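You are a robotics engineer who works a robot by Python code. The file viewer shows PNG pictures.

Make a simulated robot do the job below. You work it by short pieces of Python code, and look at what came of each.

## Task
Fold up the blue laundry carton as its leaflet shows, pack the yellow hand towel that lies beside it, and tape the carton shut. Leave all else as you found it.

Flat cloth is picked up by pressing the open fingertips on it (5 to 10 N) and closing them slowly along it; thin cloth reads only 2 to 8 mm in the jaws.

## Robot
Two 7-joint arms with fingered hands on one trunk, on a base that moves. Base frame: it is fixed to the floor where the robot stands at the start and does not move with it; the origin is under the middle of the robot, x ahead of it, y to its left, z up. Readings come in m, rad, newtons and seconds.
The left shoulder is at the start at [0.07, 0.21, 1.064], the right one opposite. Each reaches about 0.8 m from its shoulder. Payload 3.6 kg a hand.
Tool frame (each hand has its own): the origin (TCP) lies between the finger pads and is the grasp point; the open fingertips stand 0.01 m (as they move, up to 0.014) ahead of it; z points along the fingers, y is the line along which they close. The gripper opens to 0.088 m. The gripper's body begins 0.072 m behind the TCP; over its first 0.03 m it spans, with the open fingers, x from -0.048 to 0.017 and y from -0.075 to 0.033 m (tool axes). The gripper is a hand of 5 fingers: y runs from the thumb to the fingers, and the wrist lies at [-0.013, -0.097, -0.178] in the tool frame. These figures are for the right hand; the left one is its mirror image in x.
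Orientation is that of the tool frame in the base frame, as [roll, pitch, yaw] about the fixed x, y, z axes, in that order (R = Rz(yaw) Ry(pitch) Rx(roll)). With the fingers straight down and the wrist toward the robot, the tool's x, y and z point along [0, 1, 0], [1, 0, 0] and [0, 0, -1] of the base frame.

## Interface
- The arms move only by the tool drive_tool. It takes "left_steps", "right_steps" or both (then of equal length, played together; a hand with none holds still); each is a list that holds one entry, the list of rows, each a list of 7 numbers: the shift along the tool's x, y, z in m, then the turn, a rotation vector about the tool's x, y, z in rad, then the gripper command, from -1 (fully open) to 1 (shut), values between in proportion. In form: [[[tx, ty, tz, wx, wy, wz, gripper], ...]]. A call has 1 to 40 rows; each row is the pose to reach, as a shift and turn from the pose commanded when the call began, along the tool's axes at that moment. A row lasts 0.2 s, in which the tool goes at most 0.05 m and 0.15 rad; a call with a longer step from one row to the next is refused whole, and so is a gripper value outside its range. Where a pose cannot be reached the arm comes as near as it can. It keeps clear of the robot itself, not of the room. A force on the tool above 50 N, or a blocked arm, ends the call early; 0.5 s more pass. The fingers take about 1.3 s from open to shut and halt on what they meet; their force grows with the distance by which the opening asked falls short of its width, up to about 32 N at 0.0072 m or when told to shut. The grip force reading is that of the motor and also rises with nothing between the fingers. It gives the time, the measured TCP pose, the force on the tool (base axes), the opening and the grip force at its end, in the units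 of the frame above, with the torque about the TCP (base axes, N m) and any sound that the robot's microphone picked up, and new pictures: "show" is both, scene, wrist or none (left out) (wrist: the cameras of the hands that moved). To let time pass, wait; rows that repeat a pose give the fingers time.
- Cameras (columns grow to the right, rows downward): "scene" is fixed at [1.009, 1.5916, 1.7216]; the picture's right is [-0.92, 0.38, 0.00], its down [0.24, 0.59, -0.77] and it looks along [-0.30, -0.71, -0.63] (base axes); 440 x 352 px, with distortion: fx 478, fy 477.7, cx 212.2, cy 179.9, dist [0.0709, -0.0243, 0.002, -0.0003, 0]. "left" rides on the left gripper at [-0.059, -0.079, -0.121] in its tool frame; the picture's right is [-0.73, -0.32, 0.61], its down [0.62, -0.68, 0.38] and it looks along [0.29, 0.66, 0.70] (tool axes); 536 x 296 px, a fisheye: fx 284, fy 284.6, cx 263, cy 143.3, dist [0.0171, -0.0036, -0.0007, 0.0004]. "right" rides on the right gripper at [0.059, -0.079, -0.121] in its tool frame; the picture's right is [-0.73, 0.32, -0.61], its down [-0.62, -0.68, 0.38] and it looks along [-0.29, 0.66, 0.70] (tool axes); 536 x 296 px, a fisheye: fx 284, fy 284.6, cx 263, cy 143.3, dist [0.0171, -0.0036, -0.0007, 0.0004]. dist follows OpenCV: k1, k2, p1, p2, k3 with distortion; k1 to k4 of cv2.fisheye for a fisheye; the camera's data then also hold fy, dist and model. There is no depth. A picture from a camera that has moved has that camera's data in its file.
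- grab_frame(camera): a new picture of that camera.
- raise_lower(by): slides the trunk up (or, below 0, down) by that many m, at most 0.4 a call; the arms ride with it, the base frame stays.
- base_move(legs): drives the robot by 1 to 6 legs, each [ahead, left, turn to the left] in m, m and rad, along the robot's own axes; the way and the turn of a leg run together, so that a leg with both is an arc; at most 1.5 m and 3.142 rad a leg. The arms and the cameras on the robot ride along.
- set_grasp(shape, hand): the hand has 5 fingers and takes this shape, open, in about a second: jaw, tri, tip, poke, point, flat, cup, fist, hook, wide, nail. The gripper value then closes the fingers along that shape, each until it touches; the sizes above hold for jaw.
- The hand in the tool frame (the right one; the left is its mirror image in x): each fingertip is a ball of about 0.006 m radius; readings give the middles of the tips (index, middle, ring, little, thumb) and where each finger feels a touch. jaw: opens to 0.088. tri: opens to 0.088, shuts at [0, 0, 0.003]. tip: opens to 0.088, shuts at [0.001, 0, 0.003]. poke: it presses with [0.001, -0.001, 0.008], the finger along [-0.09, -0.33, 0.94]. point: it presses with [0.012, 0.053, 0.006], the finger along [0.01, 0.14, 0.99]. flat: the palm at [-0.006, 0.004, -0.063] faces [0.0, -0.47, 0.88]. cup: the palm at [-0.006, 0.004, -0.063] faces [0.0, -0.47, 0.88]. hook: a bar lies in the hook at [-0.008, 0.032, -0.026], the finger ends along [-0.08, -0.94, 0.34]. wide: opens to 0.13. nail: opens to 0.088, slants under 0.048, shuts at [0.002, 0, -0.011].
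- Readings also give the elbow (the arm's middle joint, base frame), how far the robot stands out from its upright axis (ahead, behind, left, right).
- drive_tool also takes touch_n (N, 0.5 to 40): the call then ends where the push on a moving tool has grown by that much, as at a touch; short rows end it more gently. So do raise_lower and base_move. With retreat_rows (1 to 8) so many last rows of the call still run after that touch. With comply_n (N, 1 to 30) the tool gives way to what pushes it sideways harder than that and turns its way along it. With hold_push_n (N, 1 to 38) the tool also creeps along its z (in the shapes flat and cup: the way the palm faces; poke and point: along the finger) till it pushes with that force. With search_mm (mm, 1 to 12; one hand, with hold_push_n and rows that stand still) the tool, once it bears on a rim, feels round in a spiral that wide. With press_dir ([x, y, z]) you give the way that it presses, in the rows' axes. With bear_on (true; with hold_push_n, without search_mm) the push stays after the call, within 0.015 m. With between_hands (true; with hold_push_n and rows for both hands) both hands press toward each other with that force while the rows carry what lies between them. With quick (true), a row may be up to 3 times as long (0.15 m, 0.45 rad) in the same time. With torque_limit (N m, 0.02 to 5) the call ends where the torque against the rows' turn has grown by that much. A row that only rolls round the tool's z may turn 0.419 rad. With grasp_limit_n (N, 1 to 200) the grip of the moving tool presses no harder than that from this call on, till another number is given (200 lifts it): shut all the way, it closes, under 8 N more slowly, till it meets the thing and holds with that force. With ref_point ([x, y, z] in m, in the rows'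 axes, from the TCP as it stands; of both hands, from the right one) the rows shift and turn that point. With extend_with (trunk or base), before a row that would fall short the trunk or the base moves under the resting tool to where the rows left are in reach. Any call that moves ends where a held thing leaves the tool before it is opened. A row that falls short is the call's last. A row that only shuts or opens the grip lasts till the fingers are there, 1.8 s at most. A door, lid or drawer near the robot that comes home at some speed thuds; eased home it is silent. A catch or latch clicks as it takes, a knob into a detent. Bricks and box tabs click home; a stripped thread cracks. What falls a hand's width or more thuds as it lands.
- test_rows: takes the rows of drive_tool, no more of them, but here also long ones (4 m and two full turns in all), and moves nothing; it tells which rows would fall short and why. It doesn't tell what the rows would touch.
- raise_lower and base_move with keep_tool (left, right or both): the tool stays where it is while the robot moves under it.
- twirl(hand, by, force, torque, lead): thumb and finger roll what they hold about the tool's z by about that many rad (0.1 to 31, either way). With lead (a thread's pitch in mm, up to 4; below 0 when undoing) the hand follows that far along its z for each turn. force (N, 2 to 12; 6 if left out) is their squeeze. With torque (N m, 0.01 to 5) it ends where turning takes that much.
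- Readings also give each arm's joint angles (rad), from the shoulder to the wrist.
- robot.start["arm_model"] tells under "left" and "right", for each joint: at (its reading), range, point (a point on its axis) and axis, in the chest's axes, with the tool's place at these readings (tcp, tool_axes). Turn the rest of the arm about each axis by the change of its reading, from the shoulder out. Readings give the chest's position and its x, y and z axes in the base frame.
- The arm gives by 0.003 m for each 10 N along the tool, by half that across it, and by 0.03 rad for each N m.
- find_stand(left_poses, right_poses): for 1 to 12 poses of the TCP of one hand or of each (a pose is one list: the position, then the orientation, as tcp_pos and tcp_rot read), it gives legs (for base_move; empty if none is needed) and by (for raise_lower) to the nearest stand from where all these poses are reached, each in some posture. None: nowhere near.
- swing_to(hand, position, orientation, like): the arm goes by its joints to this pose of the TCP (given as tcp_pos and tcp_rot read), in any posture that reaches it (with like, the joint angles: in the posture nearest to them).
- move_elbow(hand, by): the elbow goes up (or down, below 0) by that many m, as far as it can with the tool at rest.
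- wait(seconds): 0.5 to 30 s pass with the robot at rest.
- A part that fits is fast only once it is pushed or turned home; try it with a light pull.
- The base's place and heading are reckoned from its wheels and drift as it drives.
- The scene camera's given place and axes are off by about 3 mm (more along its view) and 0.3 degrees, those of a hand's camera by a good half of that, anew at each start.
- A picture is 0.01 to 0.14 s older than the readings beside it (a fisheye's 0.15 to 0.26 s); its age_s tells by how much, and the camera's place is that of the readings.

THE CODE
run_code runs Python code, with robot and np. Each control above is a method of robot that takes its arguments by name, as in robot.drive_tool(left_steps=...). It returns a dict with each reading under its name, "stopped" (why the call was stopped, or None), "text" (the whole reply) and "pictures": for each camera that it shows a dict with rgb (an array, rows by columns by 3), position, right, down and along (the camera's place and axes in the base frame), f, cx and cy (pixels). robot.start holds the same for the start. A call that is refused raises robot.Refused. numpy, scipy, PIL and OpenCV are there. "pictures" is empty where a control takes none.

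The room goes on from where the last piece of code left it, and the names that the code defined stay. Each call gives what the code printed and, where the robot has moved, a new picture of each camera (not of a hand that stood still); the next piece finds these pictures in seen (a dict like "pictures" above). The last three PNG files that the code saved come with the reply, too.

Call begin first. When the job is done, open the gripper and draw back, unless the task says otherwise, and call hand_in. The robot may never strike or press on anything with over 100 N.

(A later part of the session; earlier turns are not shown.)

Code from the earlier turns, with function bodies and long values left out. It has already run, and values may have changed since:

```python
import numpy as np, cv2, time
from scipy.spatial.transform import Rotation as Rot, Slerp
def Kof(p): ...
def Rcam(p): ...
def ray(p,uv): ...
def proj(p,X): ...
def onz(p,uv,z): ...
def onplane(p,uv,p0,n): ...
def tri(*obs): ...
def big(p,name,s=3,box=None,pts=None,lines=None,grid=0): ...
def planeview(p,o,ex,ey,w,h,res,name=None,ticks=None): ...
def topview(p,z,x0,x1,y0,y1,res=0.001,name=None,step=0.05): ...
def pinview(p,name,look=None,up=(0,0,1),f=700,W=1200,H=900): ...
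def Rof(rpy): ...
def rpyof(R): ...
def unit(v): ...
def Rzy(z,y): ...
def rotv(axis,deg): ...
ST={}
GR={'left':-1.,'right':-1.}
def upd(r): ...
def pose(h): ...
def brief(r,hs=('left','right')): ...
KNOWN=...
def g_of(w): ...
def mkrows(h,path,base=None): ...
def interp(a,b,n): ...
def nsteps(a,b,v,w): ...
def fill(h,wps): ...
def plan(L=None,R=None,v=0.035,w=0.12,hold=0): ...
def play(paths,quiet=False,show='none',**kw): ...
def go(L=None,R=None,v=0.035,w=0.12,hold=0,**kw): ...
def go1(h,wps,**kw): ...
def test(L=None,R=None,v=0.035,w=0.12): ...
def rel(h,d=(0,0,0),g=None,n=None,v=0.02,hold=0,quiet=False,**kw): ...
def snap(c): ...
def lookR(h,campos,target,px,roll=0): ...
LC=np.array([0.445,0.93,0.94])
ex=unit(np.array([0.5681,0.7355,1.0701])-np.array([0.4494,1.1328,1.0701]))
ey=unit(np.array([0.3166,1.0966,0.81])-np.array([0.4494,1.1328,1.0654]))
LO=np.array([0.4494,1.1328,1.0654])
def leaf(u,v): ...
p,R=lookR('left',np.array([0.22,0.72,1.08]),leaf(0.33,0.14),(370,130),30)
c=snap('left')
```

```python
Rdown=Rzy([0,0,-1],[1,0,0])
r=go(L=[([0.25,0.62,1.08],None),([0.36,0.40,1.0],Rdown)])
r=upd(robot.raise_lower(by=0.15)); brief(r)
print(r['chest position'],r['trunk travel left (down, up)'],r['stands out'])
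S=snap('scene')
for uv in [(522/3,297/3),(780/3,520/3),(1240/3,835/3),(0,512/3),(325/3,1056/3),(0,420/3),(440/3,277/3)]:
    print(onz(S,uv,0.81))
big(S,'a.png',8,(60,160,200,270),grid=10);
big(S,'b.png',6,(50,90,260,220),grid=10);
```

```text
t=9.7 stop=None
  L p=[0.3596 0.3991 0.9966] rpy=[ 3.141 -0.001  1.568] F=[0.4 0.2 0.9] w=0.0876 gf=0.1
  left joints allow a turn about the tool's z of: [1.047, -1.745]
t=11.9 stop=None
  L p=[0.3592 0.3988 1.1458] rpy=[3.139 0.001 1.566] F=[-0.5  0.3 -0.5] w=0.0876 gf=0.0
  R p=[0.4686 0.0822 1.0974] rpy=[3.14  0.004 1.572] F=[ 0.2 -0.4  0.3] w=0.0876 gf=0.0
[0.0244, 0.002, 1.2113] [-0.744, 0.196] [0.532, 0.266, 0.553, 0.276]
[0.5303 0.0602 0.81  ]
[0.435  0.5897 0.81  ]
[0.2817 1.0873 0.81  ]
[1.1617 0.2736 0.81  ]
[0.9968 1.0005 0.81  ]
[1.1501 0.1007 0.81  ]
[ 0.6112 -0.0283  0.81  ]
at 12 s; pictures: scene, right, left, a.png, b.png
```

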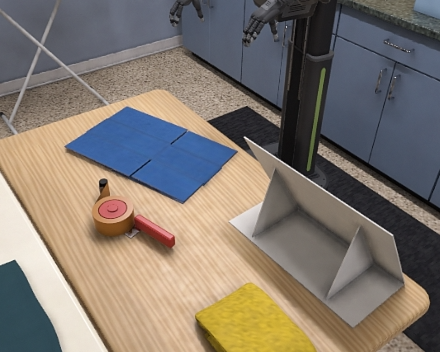

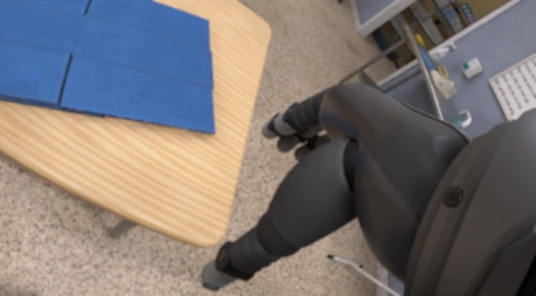

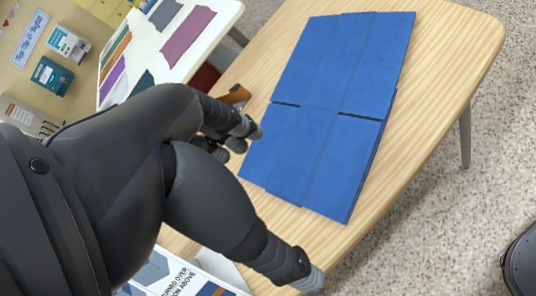

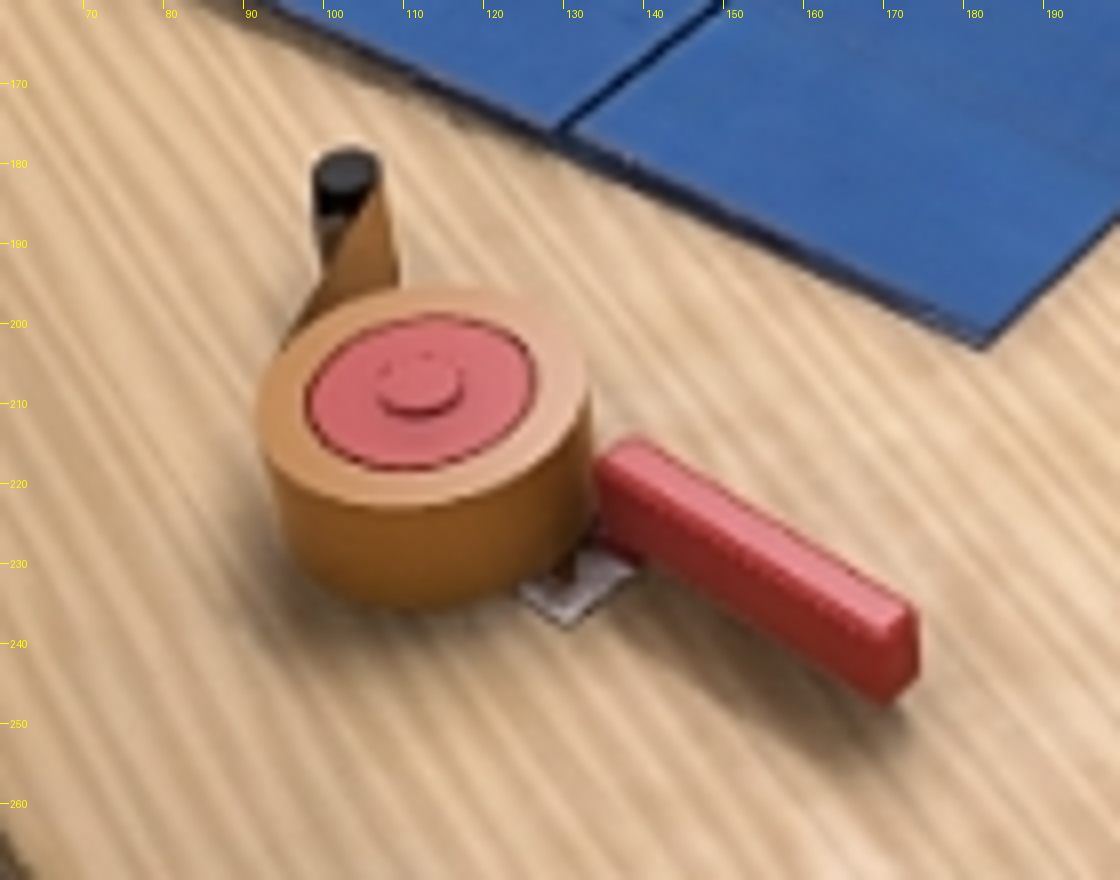

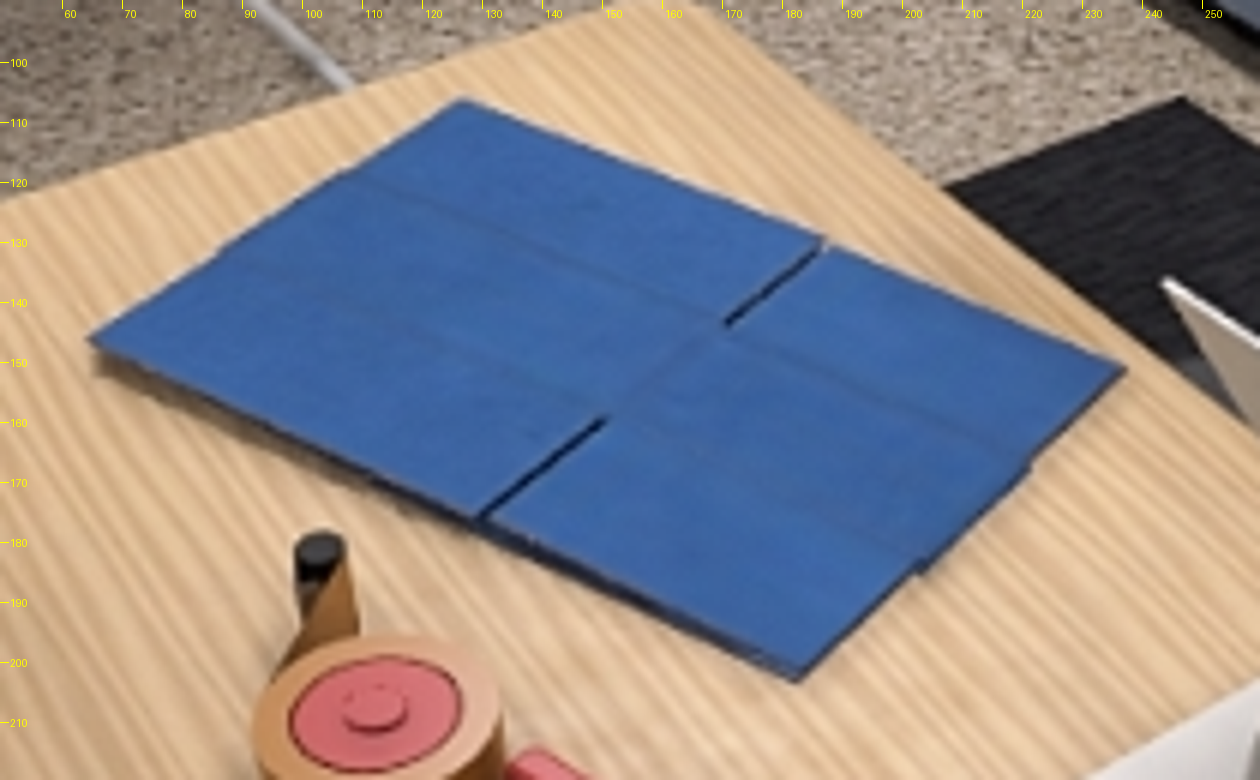

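```python
lib3=r'''
TH=0.225
TW=Rot.from_euler('z',-TH).as_matrix()   # base -> table frame
def toT(p):
    q=dict(p)
    for k in('position','right','down','along'): q[k]=TW@np.array(p[k])
    return q
SC=[np.eye(3),np.zeros(3)]
def snap(c):
    q=toT(robot.grab_frame(camera=c)['pictures'][c])
    if c=='scene':
        for k in('right','down','along'): q[k]=SC[0]@q[k]
        q['position']=SC[0]@q['position']+SC[1]
    return q
def pose(h): return TW@np.array(ST[h+'_tcp_pos'],float),TW@Rof(ST[h+'_tcp_rot'])
def force(h): return TW@np.array(ST[h+'_wrist_force'])
def torque(h): return TW@np.array(ST[h+'_torque'])
def tips(h):
    p,R=pose(h); return p+np.array(ST[h+'_fingertips'])@R.T
def basepose():
    x,y,a=ST['robot x, y, heading']; q=TW@np.array([x,y,0]); return np.array([q[0],q[1],a-TH])
def brief(r,hs=('left','right')):
    s='t=%.1f stop=%s'%(r['t'],r['stopped'])
    for h in hs:
        p,R=pose(h)
        s+='\n  %s p=%s y=%s z=%s F=%s w=%.4f gf=%.1f'%(h[0].upper(),p,R[:,1].round(2),R[:,2].round(2),force(h).round(1),r[h+'_width'],r[h+'_gripper_force'])
    ex=[l for l in r['text'].split('\n') if l.strip() and not any(l.startswith(k) for k in KNOWN) and 'allow a turn' not in l]
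    if ex: s+='\n  '+'\n  '.join(ex)
    print(s)
def base_to(u,v,a=0.0,**kw):
    b=basepose(); d=Rot.from_euler('z',-b[2]).as_matrix()@np.array([u-b[0],v-b[1],0]); legs=[]
    if np.hypot(d[0],d[1])>0.003: legs.append([float(d[0]),float(d[1]),0.])
    if abs(a-b[2])>0.01: legs.append([0.,0.,float(a-b[2])])
    r=upd(robot.base_move(legs=legs,**kw)); brief(r); print('base',basepose()); return r
def swing(h,p,R,like=None):
    kw={} if like is None else {'like':list(map(float,like))}
    r=upd(robot.swing_to(hand=h,position=list(map(float,TW.T@np.array(p))),orientation=list(map(float,rpyof(TW.T@R))),**kw)); brief(r,(h,)); return r
def bp(p,R): return [*map(float,TW.T@np.array(p)),*map(float,rpyof(TW.T@R))]
def shape(h,s):
    r=upd(robot.set_grasp(shape=s,hand=h)); GR[h]=-1.; return r
'''
open('lib3.py','w').write(lib3); exec(lib3)
S0=snap('scene')
topview(S0,0.81,0.4,1.3,-0.3,1.2,0.00125,'top0.png',0.1)
r=upd(robot.base_move(legs=[[0,0,0.228]])); brief(r); print(basepose())
r=base_to(0.10,0.15)
print(r['stands out'])
```

```text
t=13.6 stop=None
  L p=[0.3572 0.4015 1.1457] y=[1. 0. 0.] z=[ 0. -0. -1.] F=[ 0.2 -0.9  0.3] w=0.0876 gf=0.0
  R p=[0.468  0.0847 1.0978] y=[1. 0. 0.] z=[ 0. -0. -1.] F=[0.5 0.5 0.3] w=0.0876 gf=0.1
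[0.0022 0.0001 0.011 ]
t=16.1 stop=None
  L p=[0.4603 0.5444 1.1453] y=[ 1. -0.  0.] z=[ 0.   -0.01 -1.  ] F=[0.8 0.1 0.5] w=0.0876 gf=0.1
  R p=[0.5687 0.2267 1.097 ] y=[ 1. -0.  0.] z=[ 0. -0. -1.] F=[-0.5 -0.2 -0.2] w=0.0876 gf=0.1
base [ 0.0981  0.1495 -0.004 ]
[0.532, 0.266, 0.554, 0.277]
at 16 s; pictures: scene, right, left, top0.png
```

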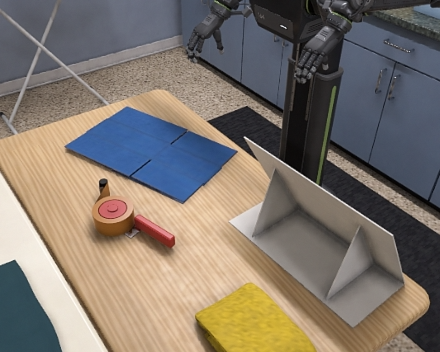

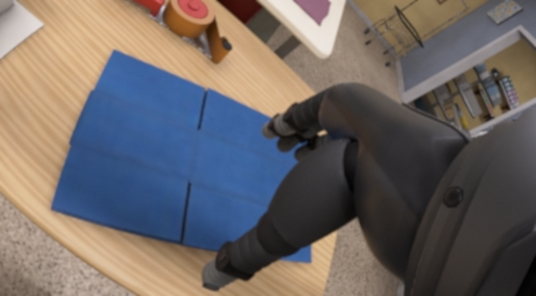

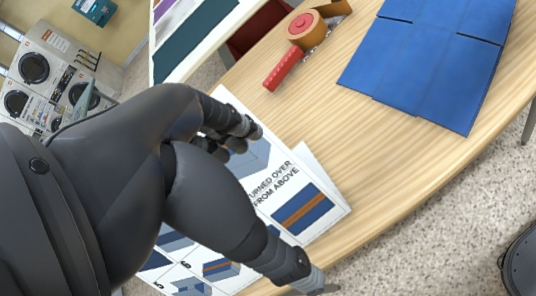

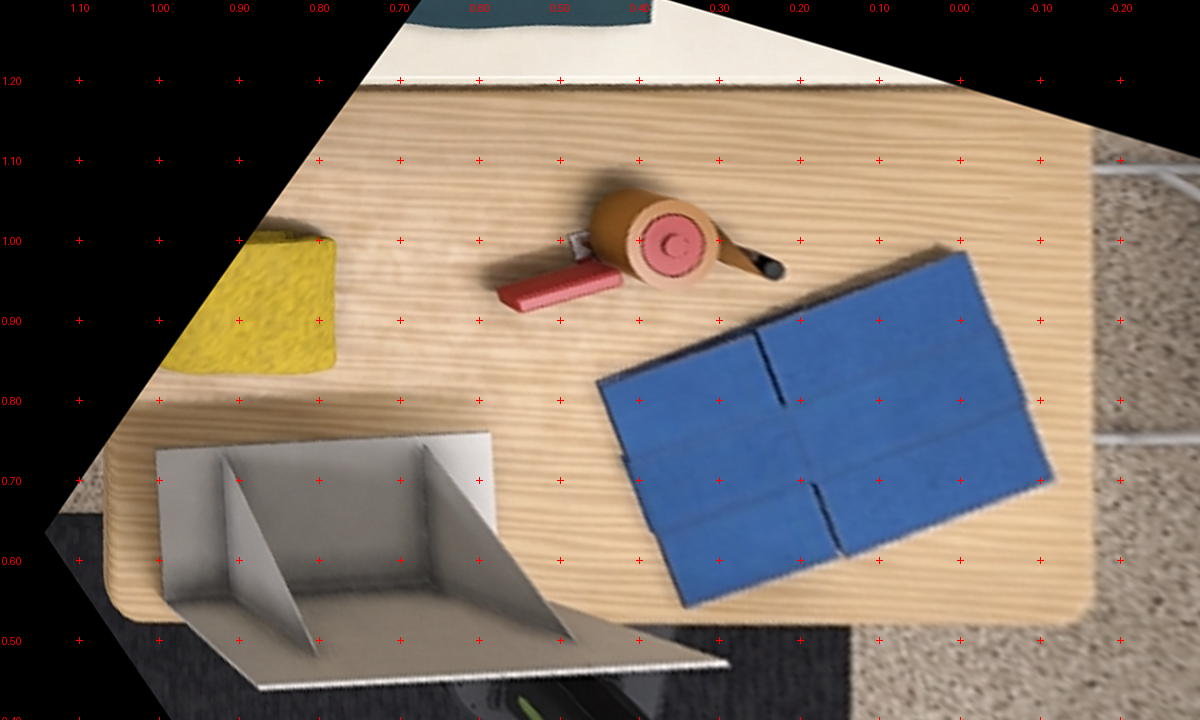

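```python
Rdown=Rzy([0,0,-1],[1,0,0])
r=go(L=[([0.50,0.40,1.15],Rdown)],R=[([0.50,-0.05,1.15],Rdown)])
r=base_to(0.25,0.15)
GC=np.array([0.98,0.39,0.84])
for roll in (0,30,60):
    p,R=lookR('left',np.array([0.82,0.40,1.06]),GC,(380,120),roll); print(p,R.T)
p,R=lookR('left',np.array([0.80,0.42,1.08]),GC,(385,120),30)
r=test(L=[(p,R)])
```

```text
t=19.3 stop=None
  L p=[0.4993 0.3979 1.1487] y=[ 1.  0. -0.] z=[-0. -0. -1.] F=[-0.   0.4 -0.4] w=0.0876 gf=0.0
  R p=[ 0.4971 -0.055   1.1499] y=[ 1. -0.  0.] z=[ 0. -0. -1.] F=[ 0.6 -0.4 -0.1] w=0.0879 gf=0.0
t=21.4 stop=None
  L p=[0.651  0.4    1.1491] y=[ 1.    0.01 -0.  ] z=[-0.  0. -1.] F=[0.7 0.4 0. ] w=0.0876 gf=0.1
  R p=[ 0.6499 -0.0528  1.148 ] y=[ 1.  0. -0.] z=[-0. -0. -1.] F=[-0.3  0.5  0.5] w=0.0879 gf=0.0
base [ 0.2501  0.1458 -0.001 ]
[0.8732 0.4534 0.9233] [[-0.4918  0.8156 -0.3047]
 [ 0.8629  0.5033 -0.0456]
 [ 0.1162 -0.2854 -0.9513]]
[0.9012 0.4642 0.9431] [[-0.0965  0.995  -0.0254]
 [ 0.9929  0.098   0.0674]
 [ 0.0696 -0.0187 -0.9974]]
[0.9294 0.4564 0.964 ] [[ 0.3133  0.9085  0.2766]
 [ 0.9396 -0.3388  0.0485]
 [ 0.1378  0.2447 -0.9598]]
9 rows: every row is in reach
left fingertips at the last pose, as now bent (base frame): [[0.81, 0.671, 0.97], [0.808, 0.685, 0.969], [0.804, 0.699, 0.972], [0.798, 0.711, 0.987], [0.712, 0.654, 0.961]]
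at 21 s; pictures: scene, right, left
```

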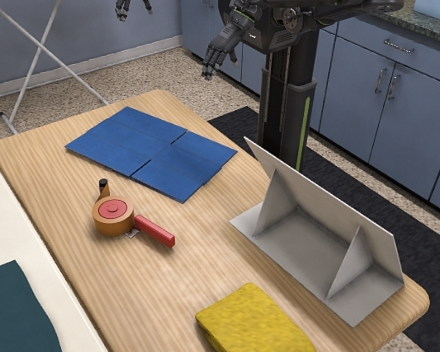

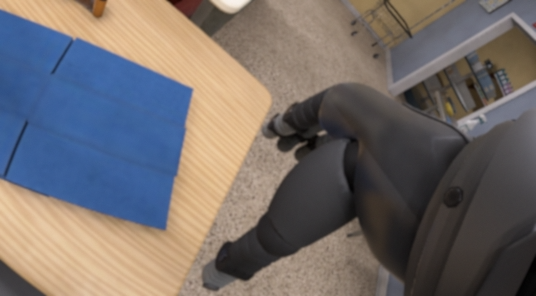

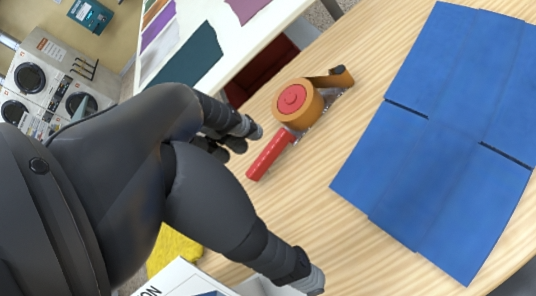

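```python
r=go(L=[(p+[-0.05,0,0.1],R),(p,R)]); print(TW@ST['left_elbow'])
G1=snap('left'); big(G1,'a.png',5,(250,0,536,230),grid=10)
p,R=lookR('left',np.array([0.83,0.27,1.02]),np.array([0.98,0.30,0.84]),(385,120),30)
r=go(L=[(p,R)])
G2=snap('left'); big(G2,'b.png',5,(250,0,536,230),grid=10);
```

```text
t=24.9 stop=None
  L p=[0.8865 0.4794 0.9687] y=[0.99 0.   0.1 ] z=[ 0.1  -0.02 -0.99] F=[-0.2 -0.6  0.4] w=0.0876 gf=0.1
[0.5342 0.5642 1.2954]
t=26.0 stop=None
  L p=[0.8955 0.4197 0.9382] y=[0.98 0.18 0.13] z=[ 0.13  0.01 -0.99] F=[0.  0.1 0.1] w=0.0876 gf=0.1
  left hand out of reach, approached as far as the arm can: row 3 (row 3: joint 1, 2 at its end (1 is at the shoulder); short by 0.035 m and 0.087 rad)
at 26 s; pictures: scene, left, a.png, b.png
```

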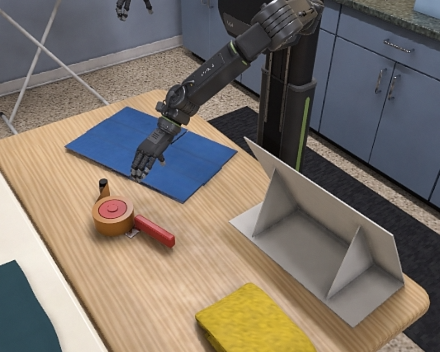

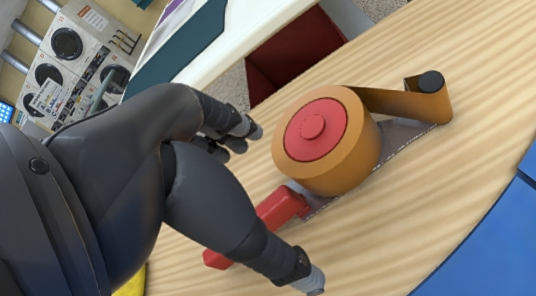

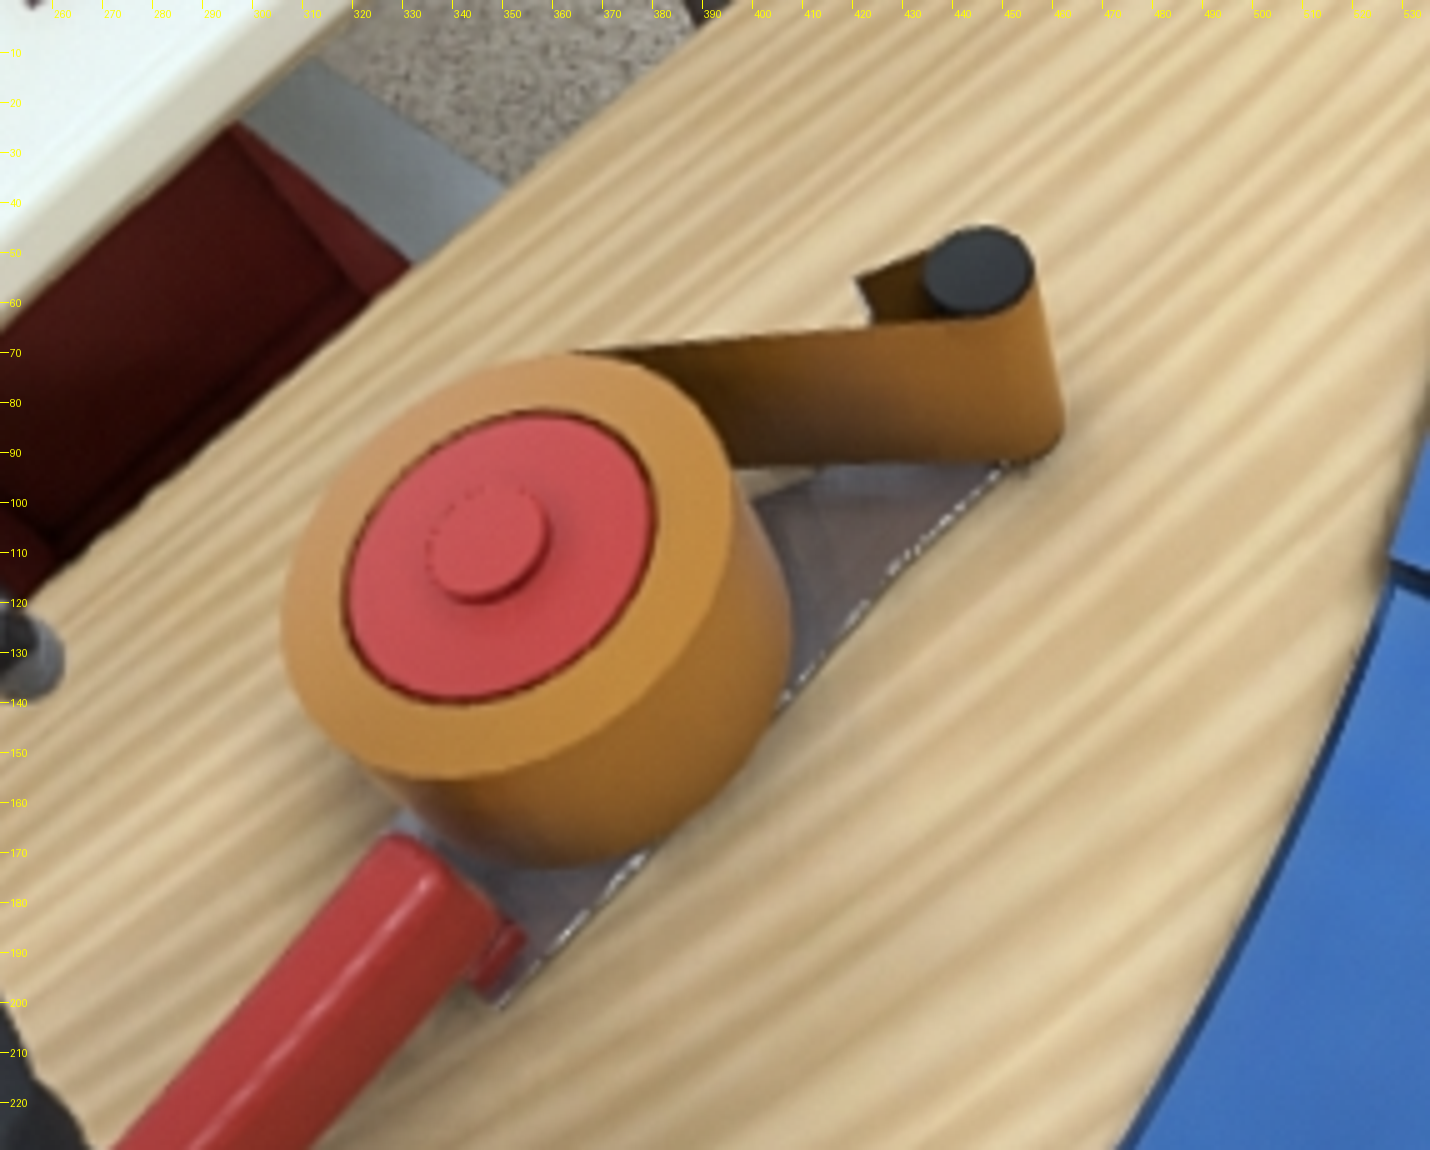

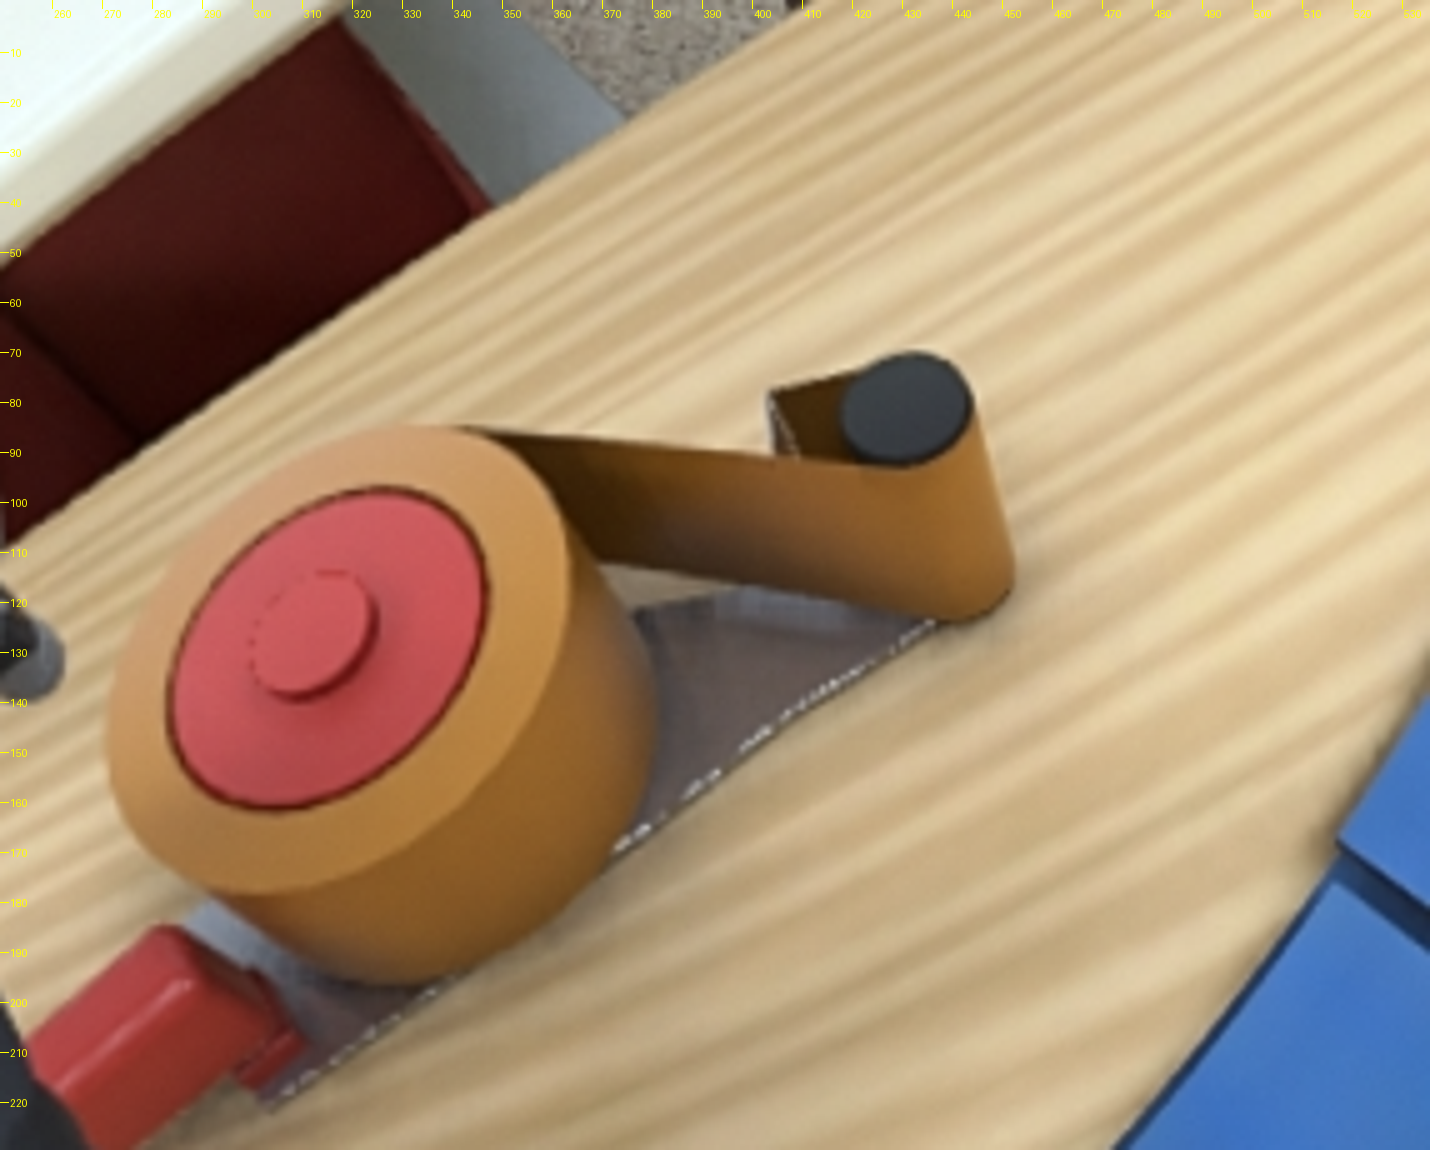

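```python
def px(x,y,s,box): return ((x+.5)/s-.5+box[0],(y+.5)/s-.5+box[1])
B=(250,0); 
for nm,a,b,c in [('roller',(978,270),(906,408),(345,173)),('hub',(488,541),(313,632),(421,382)),('blade',(857,277),(769,392),None),('platecorner',(500,1008),(272,1110),None)]:
    o=[(G1,px(*a,5,B)),(G2,px(*b,5,B))]
    print(nm,tri(*o))
    if c: print('   with scene',tri(*o,(S0,px(*c,8,(60,160)))))
r=go(L=[([0.80,0.45,1.05],Rdown),([0.65,0.42,1.15],Rdown)])
for roll in (0,-30,-60,-90):
    p,R=lookR('right',np.array([0.93,0.10,1.00]),np.array([0.98,0.28,0.84]),(150,130),roll); print(roll,p,R.T)
```

```text
roller (array([0.9787, 0.2985, 0.8561]), [0.2, 0.2])
   with scene (array([0.9813, 0.296 , 0.8558]), [2.6, 3.0, 1.8])
hub (array([1.0074, 0.4151, 0.858 ]), [0.2, 0.2])
   with scene (array([1.0088, 0.4134, 0.8593]), [2.5, 2.3, 1.9])
blade (array([0.9982, 0.3166, 0.857 ]), [0.3, 0.3])
platecorner (array([0.9473, 0.4753, 0.8021]), [0.0, 0.0])
t=28.9 stop=None
  L p=[0.6521 0.4186 1.1508] y=[ 1. -0. -0.] z=[-0. -0. -1.] F=[ 0.2  0.1 -0.2] w=0.0876 gf=0.1
0 [1.0053 0.1668 0.8807] [[-0.6377  0.6292  0.4443]
 [ 0.7494  0.6401  0.169 ]
 [-0.1781  0.4408 -0.8798]]
-30 [1.021  0.1841 0.9051] [[-0.9183  0.3868  0.0839]
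 [ 0.3929  0.8654  0.311 ]
 [ 0.0477  0.3186 -0.9467]]
-60 [1.02   0.2067 0.9302] [[-0.9507  0.0489 -0.3063]
 [-0.0411  0.9589  0.2806]
 [ 0.3075  0.2793 -0.9096]]
-90 [1.0027 0.2285 0.9493] [[-0.726  -0.2939 -0.6218]
 [-0.4362  0.8957  0.086 ]
 [ 0.5317  0.3337 -0.7785]]
at 29 s; pictures: scene, left
```

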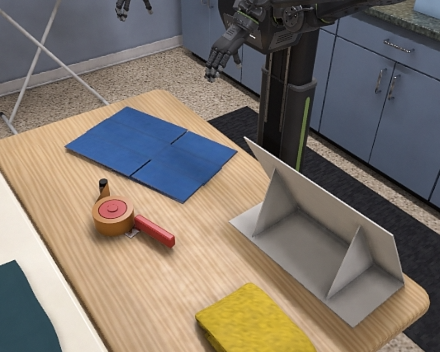

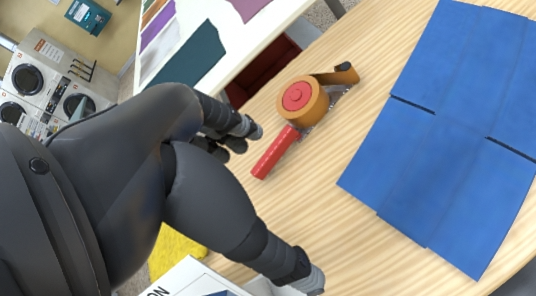

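```python
lib4=r'''
AM=robot.start['arm_model']
def chestT():
    A=np.array(ST['chest axes']).T
    return TW@np.array(ST['chest position']),TW@A
def _rod(a,t):
    K=np.array([[0,-a[2],a[1]],[a[2],0,-a[0]],[-a[1],a[0],0]]); return np.eye(3)+np.sin(t)*K+(1-np.cos(t))*K@K
_AM={h:dict(at=np.array(AM[h]['at']),rng=np.array(AM[h]['range']),pt=np.array(AM[h]['point']),ax=np.array([unit(a) for a in AM[h]['axis']]),tcp=np.array(AM[h]['tcp']),Rt=Rot.from_matrix(np.array(AM[h]['tool_axes']).T).as_matrix()) for h in AM}
def fk(h,q,ch=None,full=False):
    m=_AM[h]; cp,cR=ch if ch is not None else chestT()
    R=cR.copy(); t=cp.copy(); P=[];A=[]
    for i in range(7):
        P.append(R@m['pt'][i]+t); A.append(R@m['ax'][i])
        Ri=_rod(m['ax'][i],q[i]-m['at'][i]); t=t+R@(m['pt'][i]-Ri@m['pt'][i]); R=R@Ri
    p=R@m['tcp']+t; Rt=R@m['Rt']
    return (p,Rt,np.array(P),np.array(A)) if full else (p,Rt)
def ik(h,p,R,q0,ch=None,it=60,center=0.0):
    m=_AM[h]; q=np.array(q0,float); lo=m['rng'][:,0]+0.03; hi=m['rng'][:,1]-0.03; mid=(lo+hi)/2; half=(hi-lo)/2
    ch=ch if ch is not None else chestT()
    for k in range(it):
        pp,RR,P,A=fk(h,q,ch,True)
        e=np.r_[p-pp,0.3*Rot.from_matrix(R@RR.T).as_rotvec()]
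        if np.linalg.norm(e)<2e-4 and (center==0 or k>25): break
        J=np.r_[np.cross(A,pp-P).T,0.3*A.T]
        free=np.ones(7,bool)
        for _ in range(3):
            Jf=J*free; Jp=Jf.T@np.linalg.inv(Jf@Jf.T+4e-4*np.eye(6)); dq=Jp@e
            if center and k<it-15:
                x=(q-mid)/half; dq+=(np.eye(7)-Jp@Jf)@(-center*x**5*free)
            bad=((q<=lo+1e-6)&(dq<0))|((q>=hi-1e-6)&(dq>0))
            if not (bad&free).any(): break
            free&=~bad
        dq*=min(1,0.35/max(1e-9,np.abs(dq).max())); q=np.clip(q+dq,lo,hi)
    pp,RR=fk(h,q,ch)
    return q,np.linalg.norm(p-pp),Rot.from_matrix(R@RR.T).magnitude()
def margin(h,q):
    m=_AM[h]; return float(np.min(np.minimum(q-m['rng'][:,0],m['rng'][:,1]-q)))
def chest_at(x,y,a,z):
    Rz=Rot.from_euler('z',a).as_matrix()
    return np.array([x,y,z])+Rz@[0.028,0,0],Rz@Rot.from_euler('y',0.022).as_matrix()
def iks(h,p,R,ch=None,n=12,seed=0):
    rs=np.random.RandomState(seed); m=_AM[h]; out=[]
    for i in range(n):
        q0=rs.uniform(m['rng'][:,0]*0.8,m['rng'][:,1]*0.8) if i else np.array(ST[h+'_joint angles'])
        q,e,a=ik(h,np.array(p,float),R,q0,ch,80,0.5)
        if e<0.002 and a<0.01 and not any(np.abs(q-o).max()<0.4 for o in out): out.append(q)
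    return sorted(out,key=lambda q:-margin(h,q))
def qnow(h): return np.array(ST[h+'_joint angles'])
'''
open('lib4.py','w').write(lib4); exec(lib4)
for h in ('left','right'):
    p,R=fk(h,qnow(h)); print(p-pose(h)[0],Rot.from_matrix(R@pose(h)[1].T).as_rotvec(),qnow(h))
print(chestT(),basepose())
topview(G2,0.857,0.90,1.10,0.25,0.62,0.0003,'a.png',0.02)
p,R=lookR('right',np.array([0.90,0.08,1.04]),np.array([0.98,0.30,0.84]),(150,130),-70)
print(p,R.T,iks('right',p,R))
r=test(R=[(p,R)])
```

```text
[-0.0207 -0.0034  0.0054] [ 0.0022 -0.0192  0.0008] [ 0.108  2.087  0.188  2.398  1.597 -0.976  1.009]
[-0.0201 -0.0036  0.0047] [ 0.0013 -0.0201  0.0026] [ 2.553  1.112 -2.122  2.449 -1.67   1.3   -1.833]
(array([0.2531, 0.1458, 1.2076]), array([[ 1.    ,  0.0012,  0.0019],
       [-0.0012,  1.    ,  0.0002],
       [-0.0019, -0.0002,  1.    ]])) [ 0.2501  0.1458 -0.001 ]
[0.9946 0.1874 0.9777] [[-0.9052  0.0013 -0.425 ]
 [-0.1081  0.9664  0.2333]
 [ 0.411   0.2571 -0.8746]] []
15 rows: right hand would fall short: row 15 (row 15: joint 3 at its end (1 is at the shoulder); short by 0.033 m and 0.122 rad; no clear posture reaches the last pose from here; it does with the base 0.1 m ahead and 0.0 to the left; with extend_with the robot looks for a place from which the rows are in reach)
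right fingertips at the last pose, as now bent (base frame): [[0.909, 0.449, 0.985], [0.921, 0.454, 0.991], [0.932, 0.455, 0.999], [0.939, 0.451, 1.018], [0.945, 0.359, 0.965]]
at 29 s; pictures: scene, a.png
```

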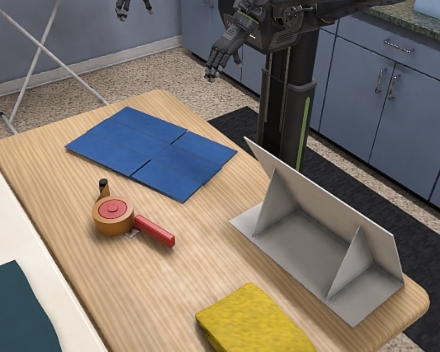

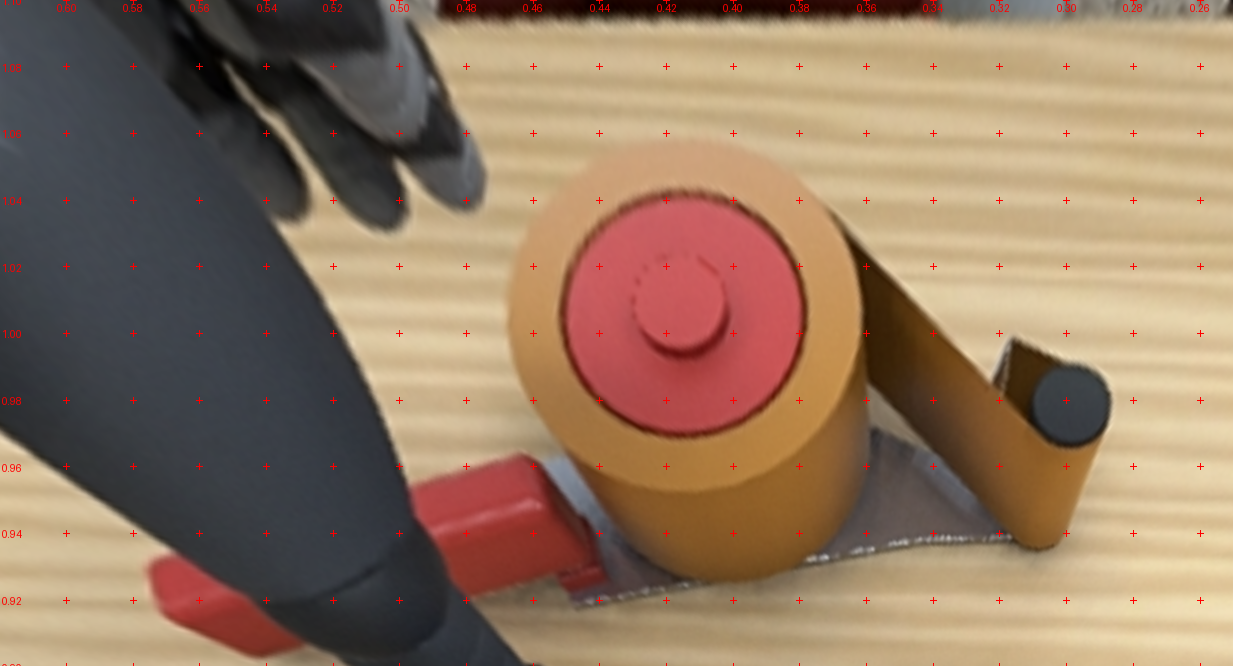

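```python
lib4b=r'''
_p,_R=fk('left',qnow('left'),(np.zeros(3),np.eye(3))); pm,Rm=pose('left'); cp,cR=chestT()
_Rw=Rm@_R.T; _pw=pm-_Rw@_p
CORR=(cR.T@(_pw-cp),cR.T@_Rw)
def chestT():
    A=TW@np.array(ST['chest axes']).T
    return TW@np.array(ST['chest position'])+A@CORR[0],A@CORR[1]
def chest_at(x,y,a,z):
    Rz=Rot.from_euler('z',a).as_matrix()
    return np.array([x,y,z])+Rz@(CORR[0]+[0.003,0,0]),Rz@CORR[1]
'''
exec(lib4b); print(CORR)
for h in ('left','right'):
    p,R=fk(h,qnow(h)); print(p-pose(h)[0],Rot.from_matrix(R@pose(h)[1].T).as_rotvec(),qnow(h))
# feel the table with the left hand, between carton and leaflet
r=go(L=[([0.66,0.47,0.95],Rdown),([0.66,0.47,0.84],Rdown)])
r=rel('left',[0,0,-0.05],v=0.004,touch_n=2); print(tips('left'))
r=upd(robot.wait(seconds=0.5)); brief(r,('left',)); print(r['text'])
```

```text
(array([0.0216, 0.0039, 0.0025]), array([[ 0.9998,  0.0008,  0.0192],
       [-0.0009,  1.    ,  0.0022],
       [-0.0192, -0.0022,  0.9998]]))
[ 0.  0. -0.] [0. 0. 0.] [ 0.108  2.087  0.188  2.398  1.597 -0.976  1.009]
[ 0.0002 -0.0002  0.0004] [-0.0009 -0.0009  0.0018] [ 2.553  1.112 -2.122  2.449 -1.67   1.3   -1.833]
t=31.5 stop=None
  L p=[0.6564 0.4713 0.8416] y=[1. 0. 0.] z=[ 0.  0. -1.] F=[ 0.1 -0.3 -0.5] w=0.0876 gf=0.0
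t=34.1 stop=stopped in row 10 (left hand): the force on the tool changed by as much as was asked; the commanded pose now lies on the row's line, as far along as the tool got
  L p=[0.659  0.4706 0.8093] y=[1. 0. 0.] z=[ 0.  0. -1.] F=[-0.1  0.5  0.2] w=0.0876 gf=0.0
  stopped in row 10 (left hand): the force on the tool changed by as much as was asked; the commanded pose now lies on the row's line, as far along as the tool got
[[0.7077 0.4662 0.8079]
 [0.7087 0.4799 0.8062]
 [0.7084 0.4932 0.8096]
 [0.706  0.5065 0.8251]
 [0.6094 0.4696 0.8085]]
t=34.6 stop=None
  L p=[0.6588 0.4706 0.8094] y=[1. 0. 0.] z=[ 0.  0. -1.] F=[ 0.1 -0.2  0.2] w=0.0877 gf=0.0
  left_mean force: [0.12, 0.25, -0.34]
  right_mean force: [0.28, 0.01, -0.26]
t: 34.6
left_tcp_pos: [0.5372, 0.6057, 0.8094]
left_tcp_rot: [3.141, -0.001, 1.8]
left_wrist_force: [0.1, -0.2, 0.2]
left_mean force: [0.12, 0.25, -0.34]
left_torque: [0.02, 0.0, 0.04]
left_width: 0.0877
left_gripper_force: 0.0
left_shape: jaw
left_fingertips: [[-0.0046, 0.0487, 0.0015], [0.009, 0.0497, 0.0033], [0.0224, 0.0495, -0.0001], [0.0357, 0.0472, -0.0156], [-0.0008, -0.0496, 0.0007]]
left_joint angles: [-0.202, 1.14, -0.342, 2.105, 0.415, -0.876, 0.873]
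left_elbow: [0.1727, 0.6905, 1.0662]
right_tcp_pos: [0.6438, 0.0944, 1.149]
right_tcp_rot: [3.14, 0.001, 1.793]
right_wrist_force: [1.0, 0.2, 0.2]
right_mean force: [0.28, 0.01, -0.26]
right_torque: [0.0, 0.0, 0.01]
right_width: 0.0879
right_gripper_force: 0.2
right_shape: jaw
right_fingertips: [[0.0052, 0.0493, 0.0027], [-0.009, 0.0505, 0.0023], [-0.0223, 0.0498, 0.0004], [-0.0368, 0.0479, -0.0159], [0.0002, -0.05, 0.0006]]
right_joint angles: [2.557, 1.112, -2.121, 2.447, -1.667, 1.302, -1.834]
right_elbow: [0.4822, -0.225, 1.3274]
trunk travel left (down, up): [-0.743, 0.197]
robot x, y, heading: [0.2113, 0.1979, 0.224]
stands out: [0.471, 0.267, 0.563, 0.542]
chest position: [0.2144, 0.1997, 1.2078]
chest axes: [[0.9751, 0.2219, -0.0016], [-0.2219, 0.9751, -0.0003], [0.0015, 0.0007, 1.0]]
at 35 s; pictures: scene, left
```

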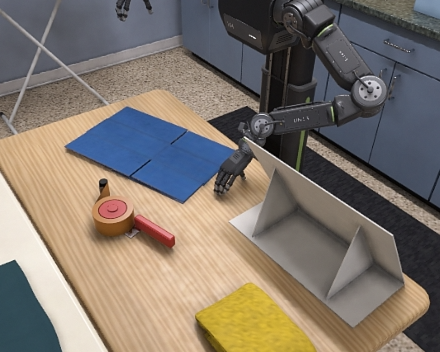

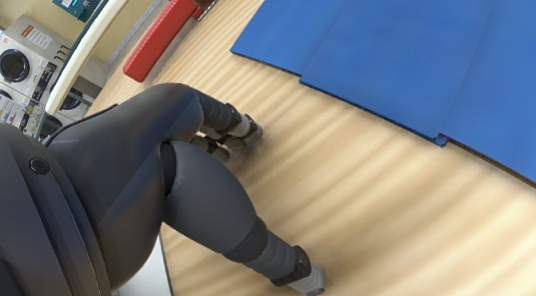

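```python
ZT=0.800
C1=snap('left')
r=go(L=[([0.66,0.46,0.92],Rdown),([0.56,0.36,0.93],Rdown)])
C2=snap('left')
r=go(L=[([0.64,0.36,1.10],Rdown)],R=[([0.62,0.05,1.10],Rdown)])
C3=snap('left'); C4=snap('right')
big(C2,'a.png',5,(250,0,536,296),grid=10)
big(C3,'b.png',5,(250,0,536,296),grid=10)
big(C4,'c.png',5,(0,0,286,296),grid=10);
```

```text
t=36.4 stop=None
  L p=[0.6216 0.4205 0.9216] y=[ 1. -0. -0.] z=[-0. -0. -1.] F=[0.5 0.1 0.1] w=0.0877 gf=0.1
  left hand out of reach, approached as far as the arm can: row 7 (row 7: joint 4 at its end (1 is at the shoulder); short by 0.03 m and 0.0 rad)
t=37.8 stop=None
  L p=[0.6231 0.4198 0.9255] y=[ 1. -0. -0.] z=[-0.   -0.01 -1.  ] F=[ 0.5 -0.6  0.1] w=0.0877 gf=0.0
  R p=[ 0.6439 -0.0348  1.1409] y=[ 1. -0.  0.] z=[ 0. -0. -1.] F=[-0.3  0.3  1.1] w=0.0879 gf=0.0
  left hand out of reach, approached as far as the arm can: row 1 (row 1: joint 4 at its end (1 is at the shoulder); short by 0.027 m and 0.0 rad)
at 38 s; pictures: scene, right, left, a.png, b.png, c.png
```

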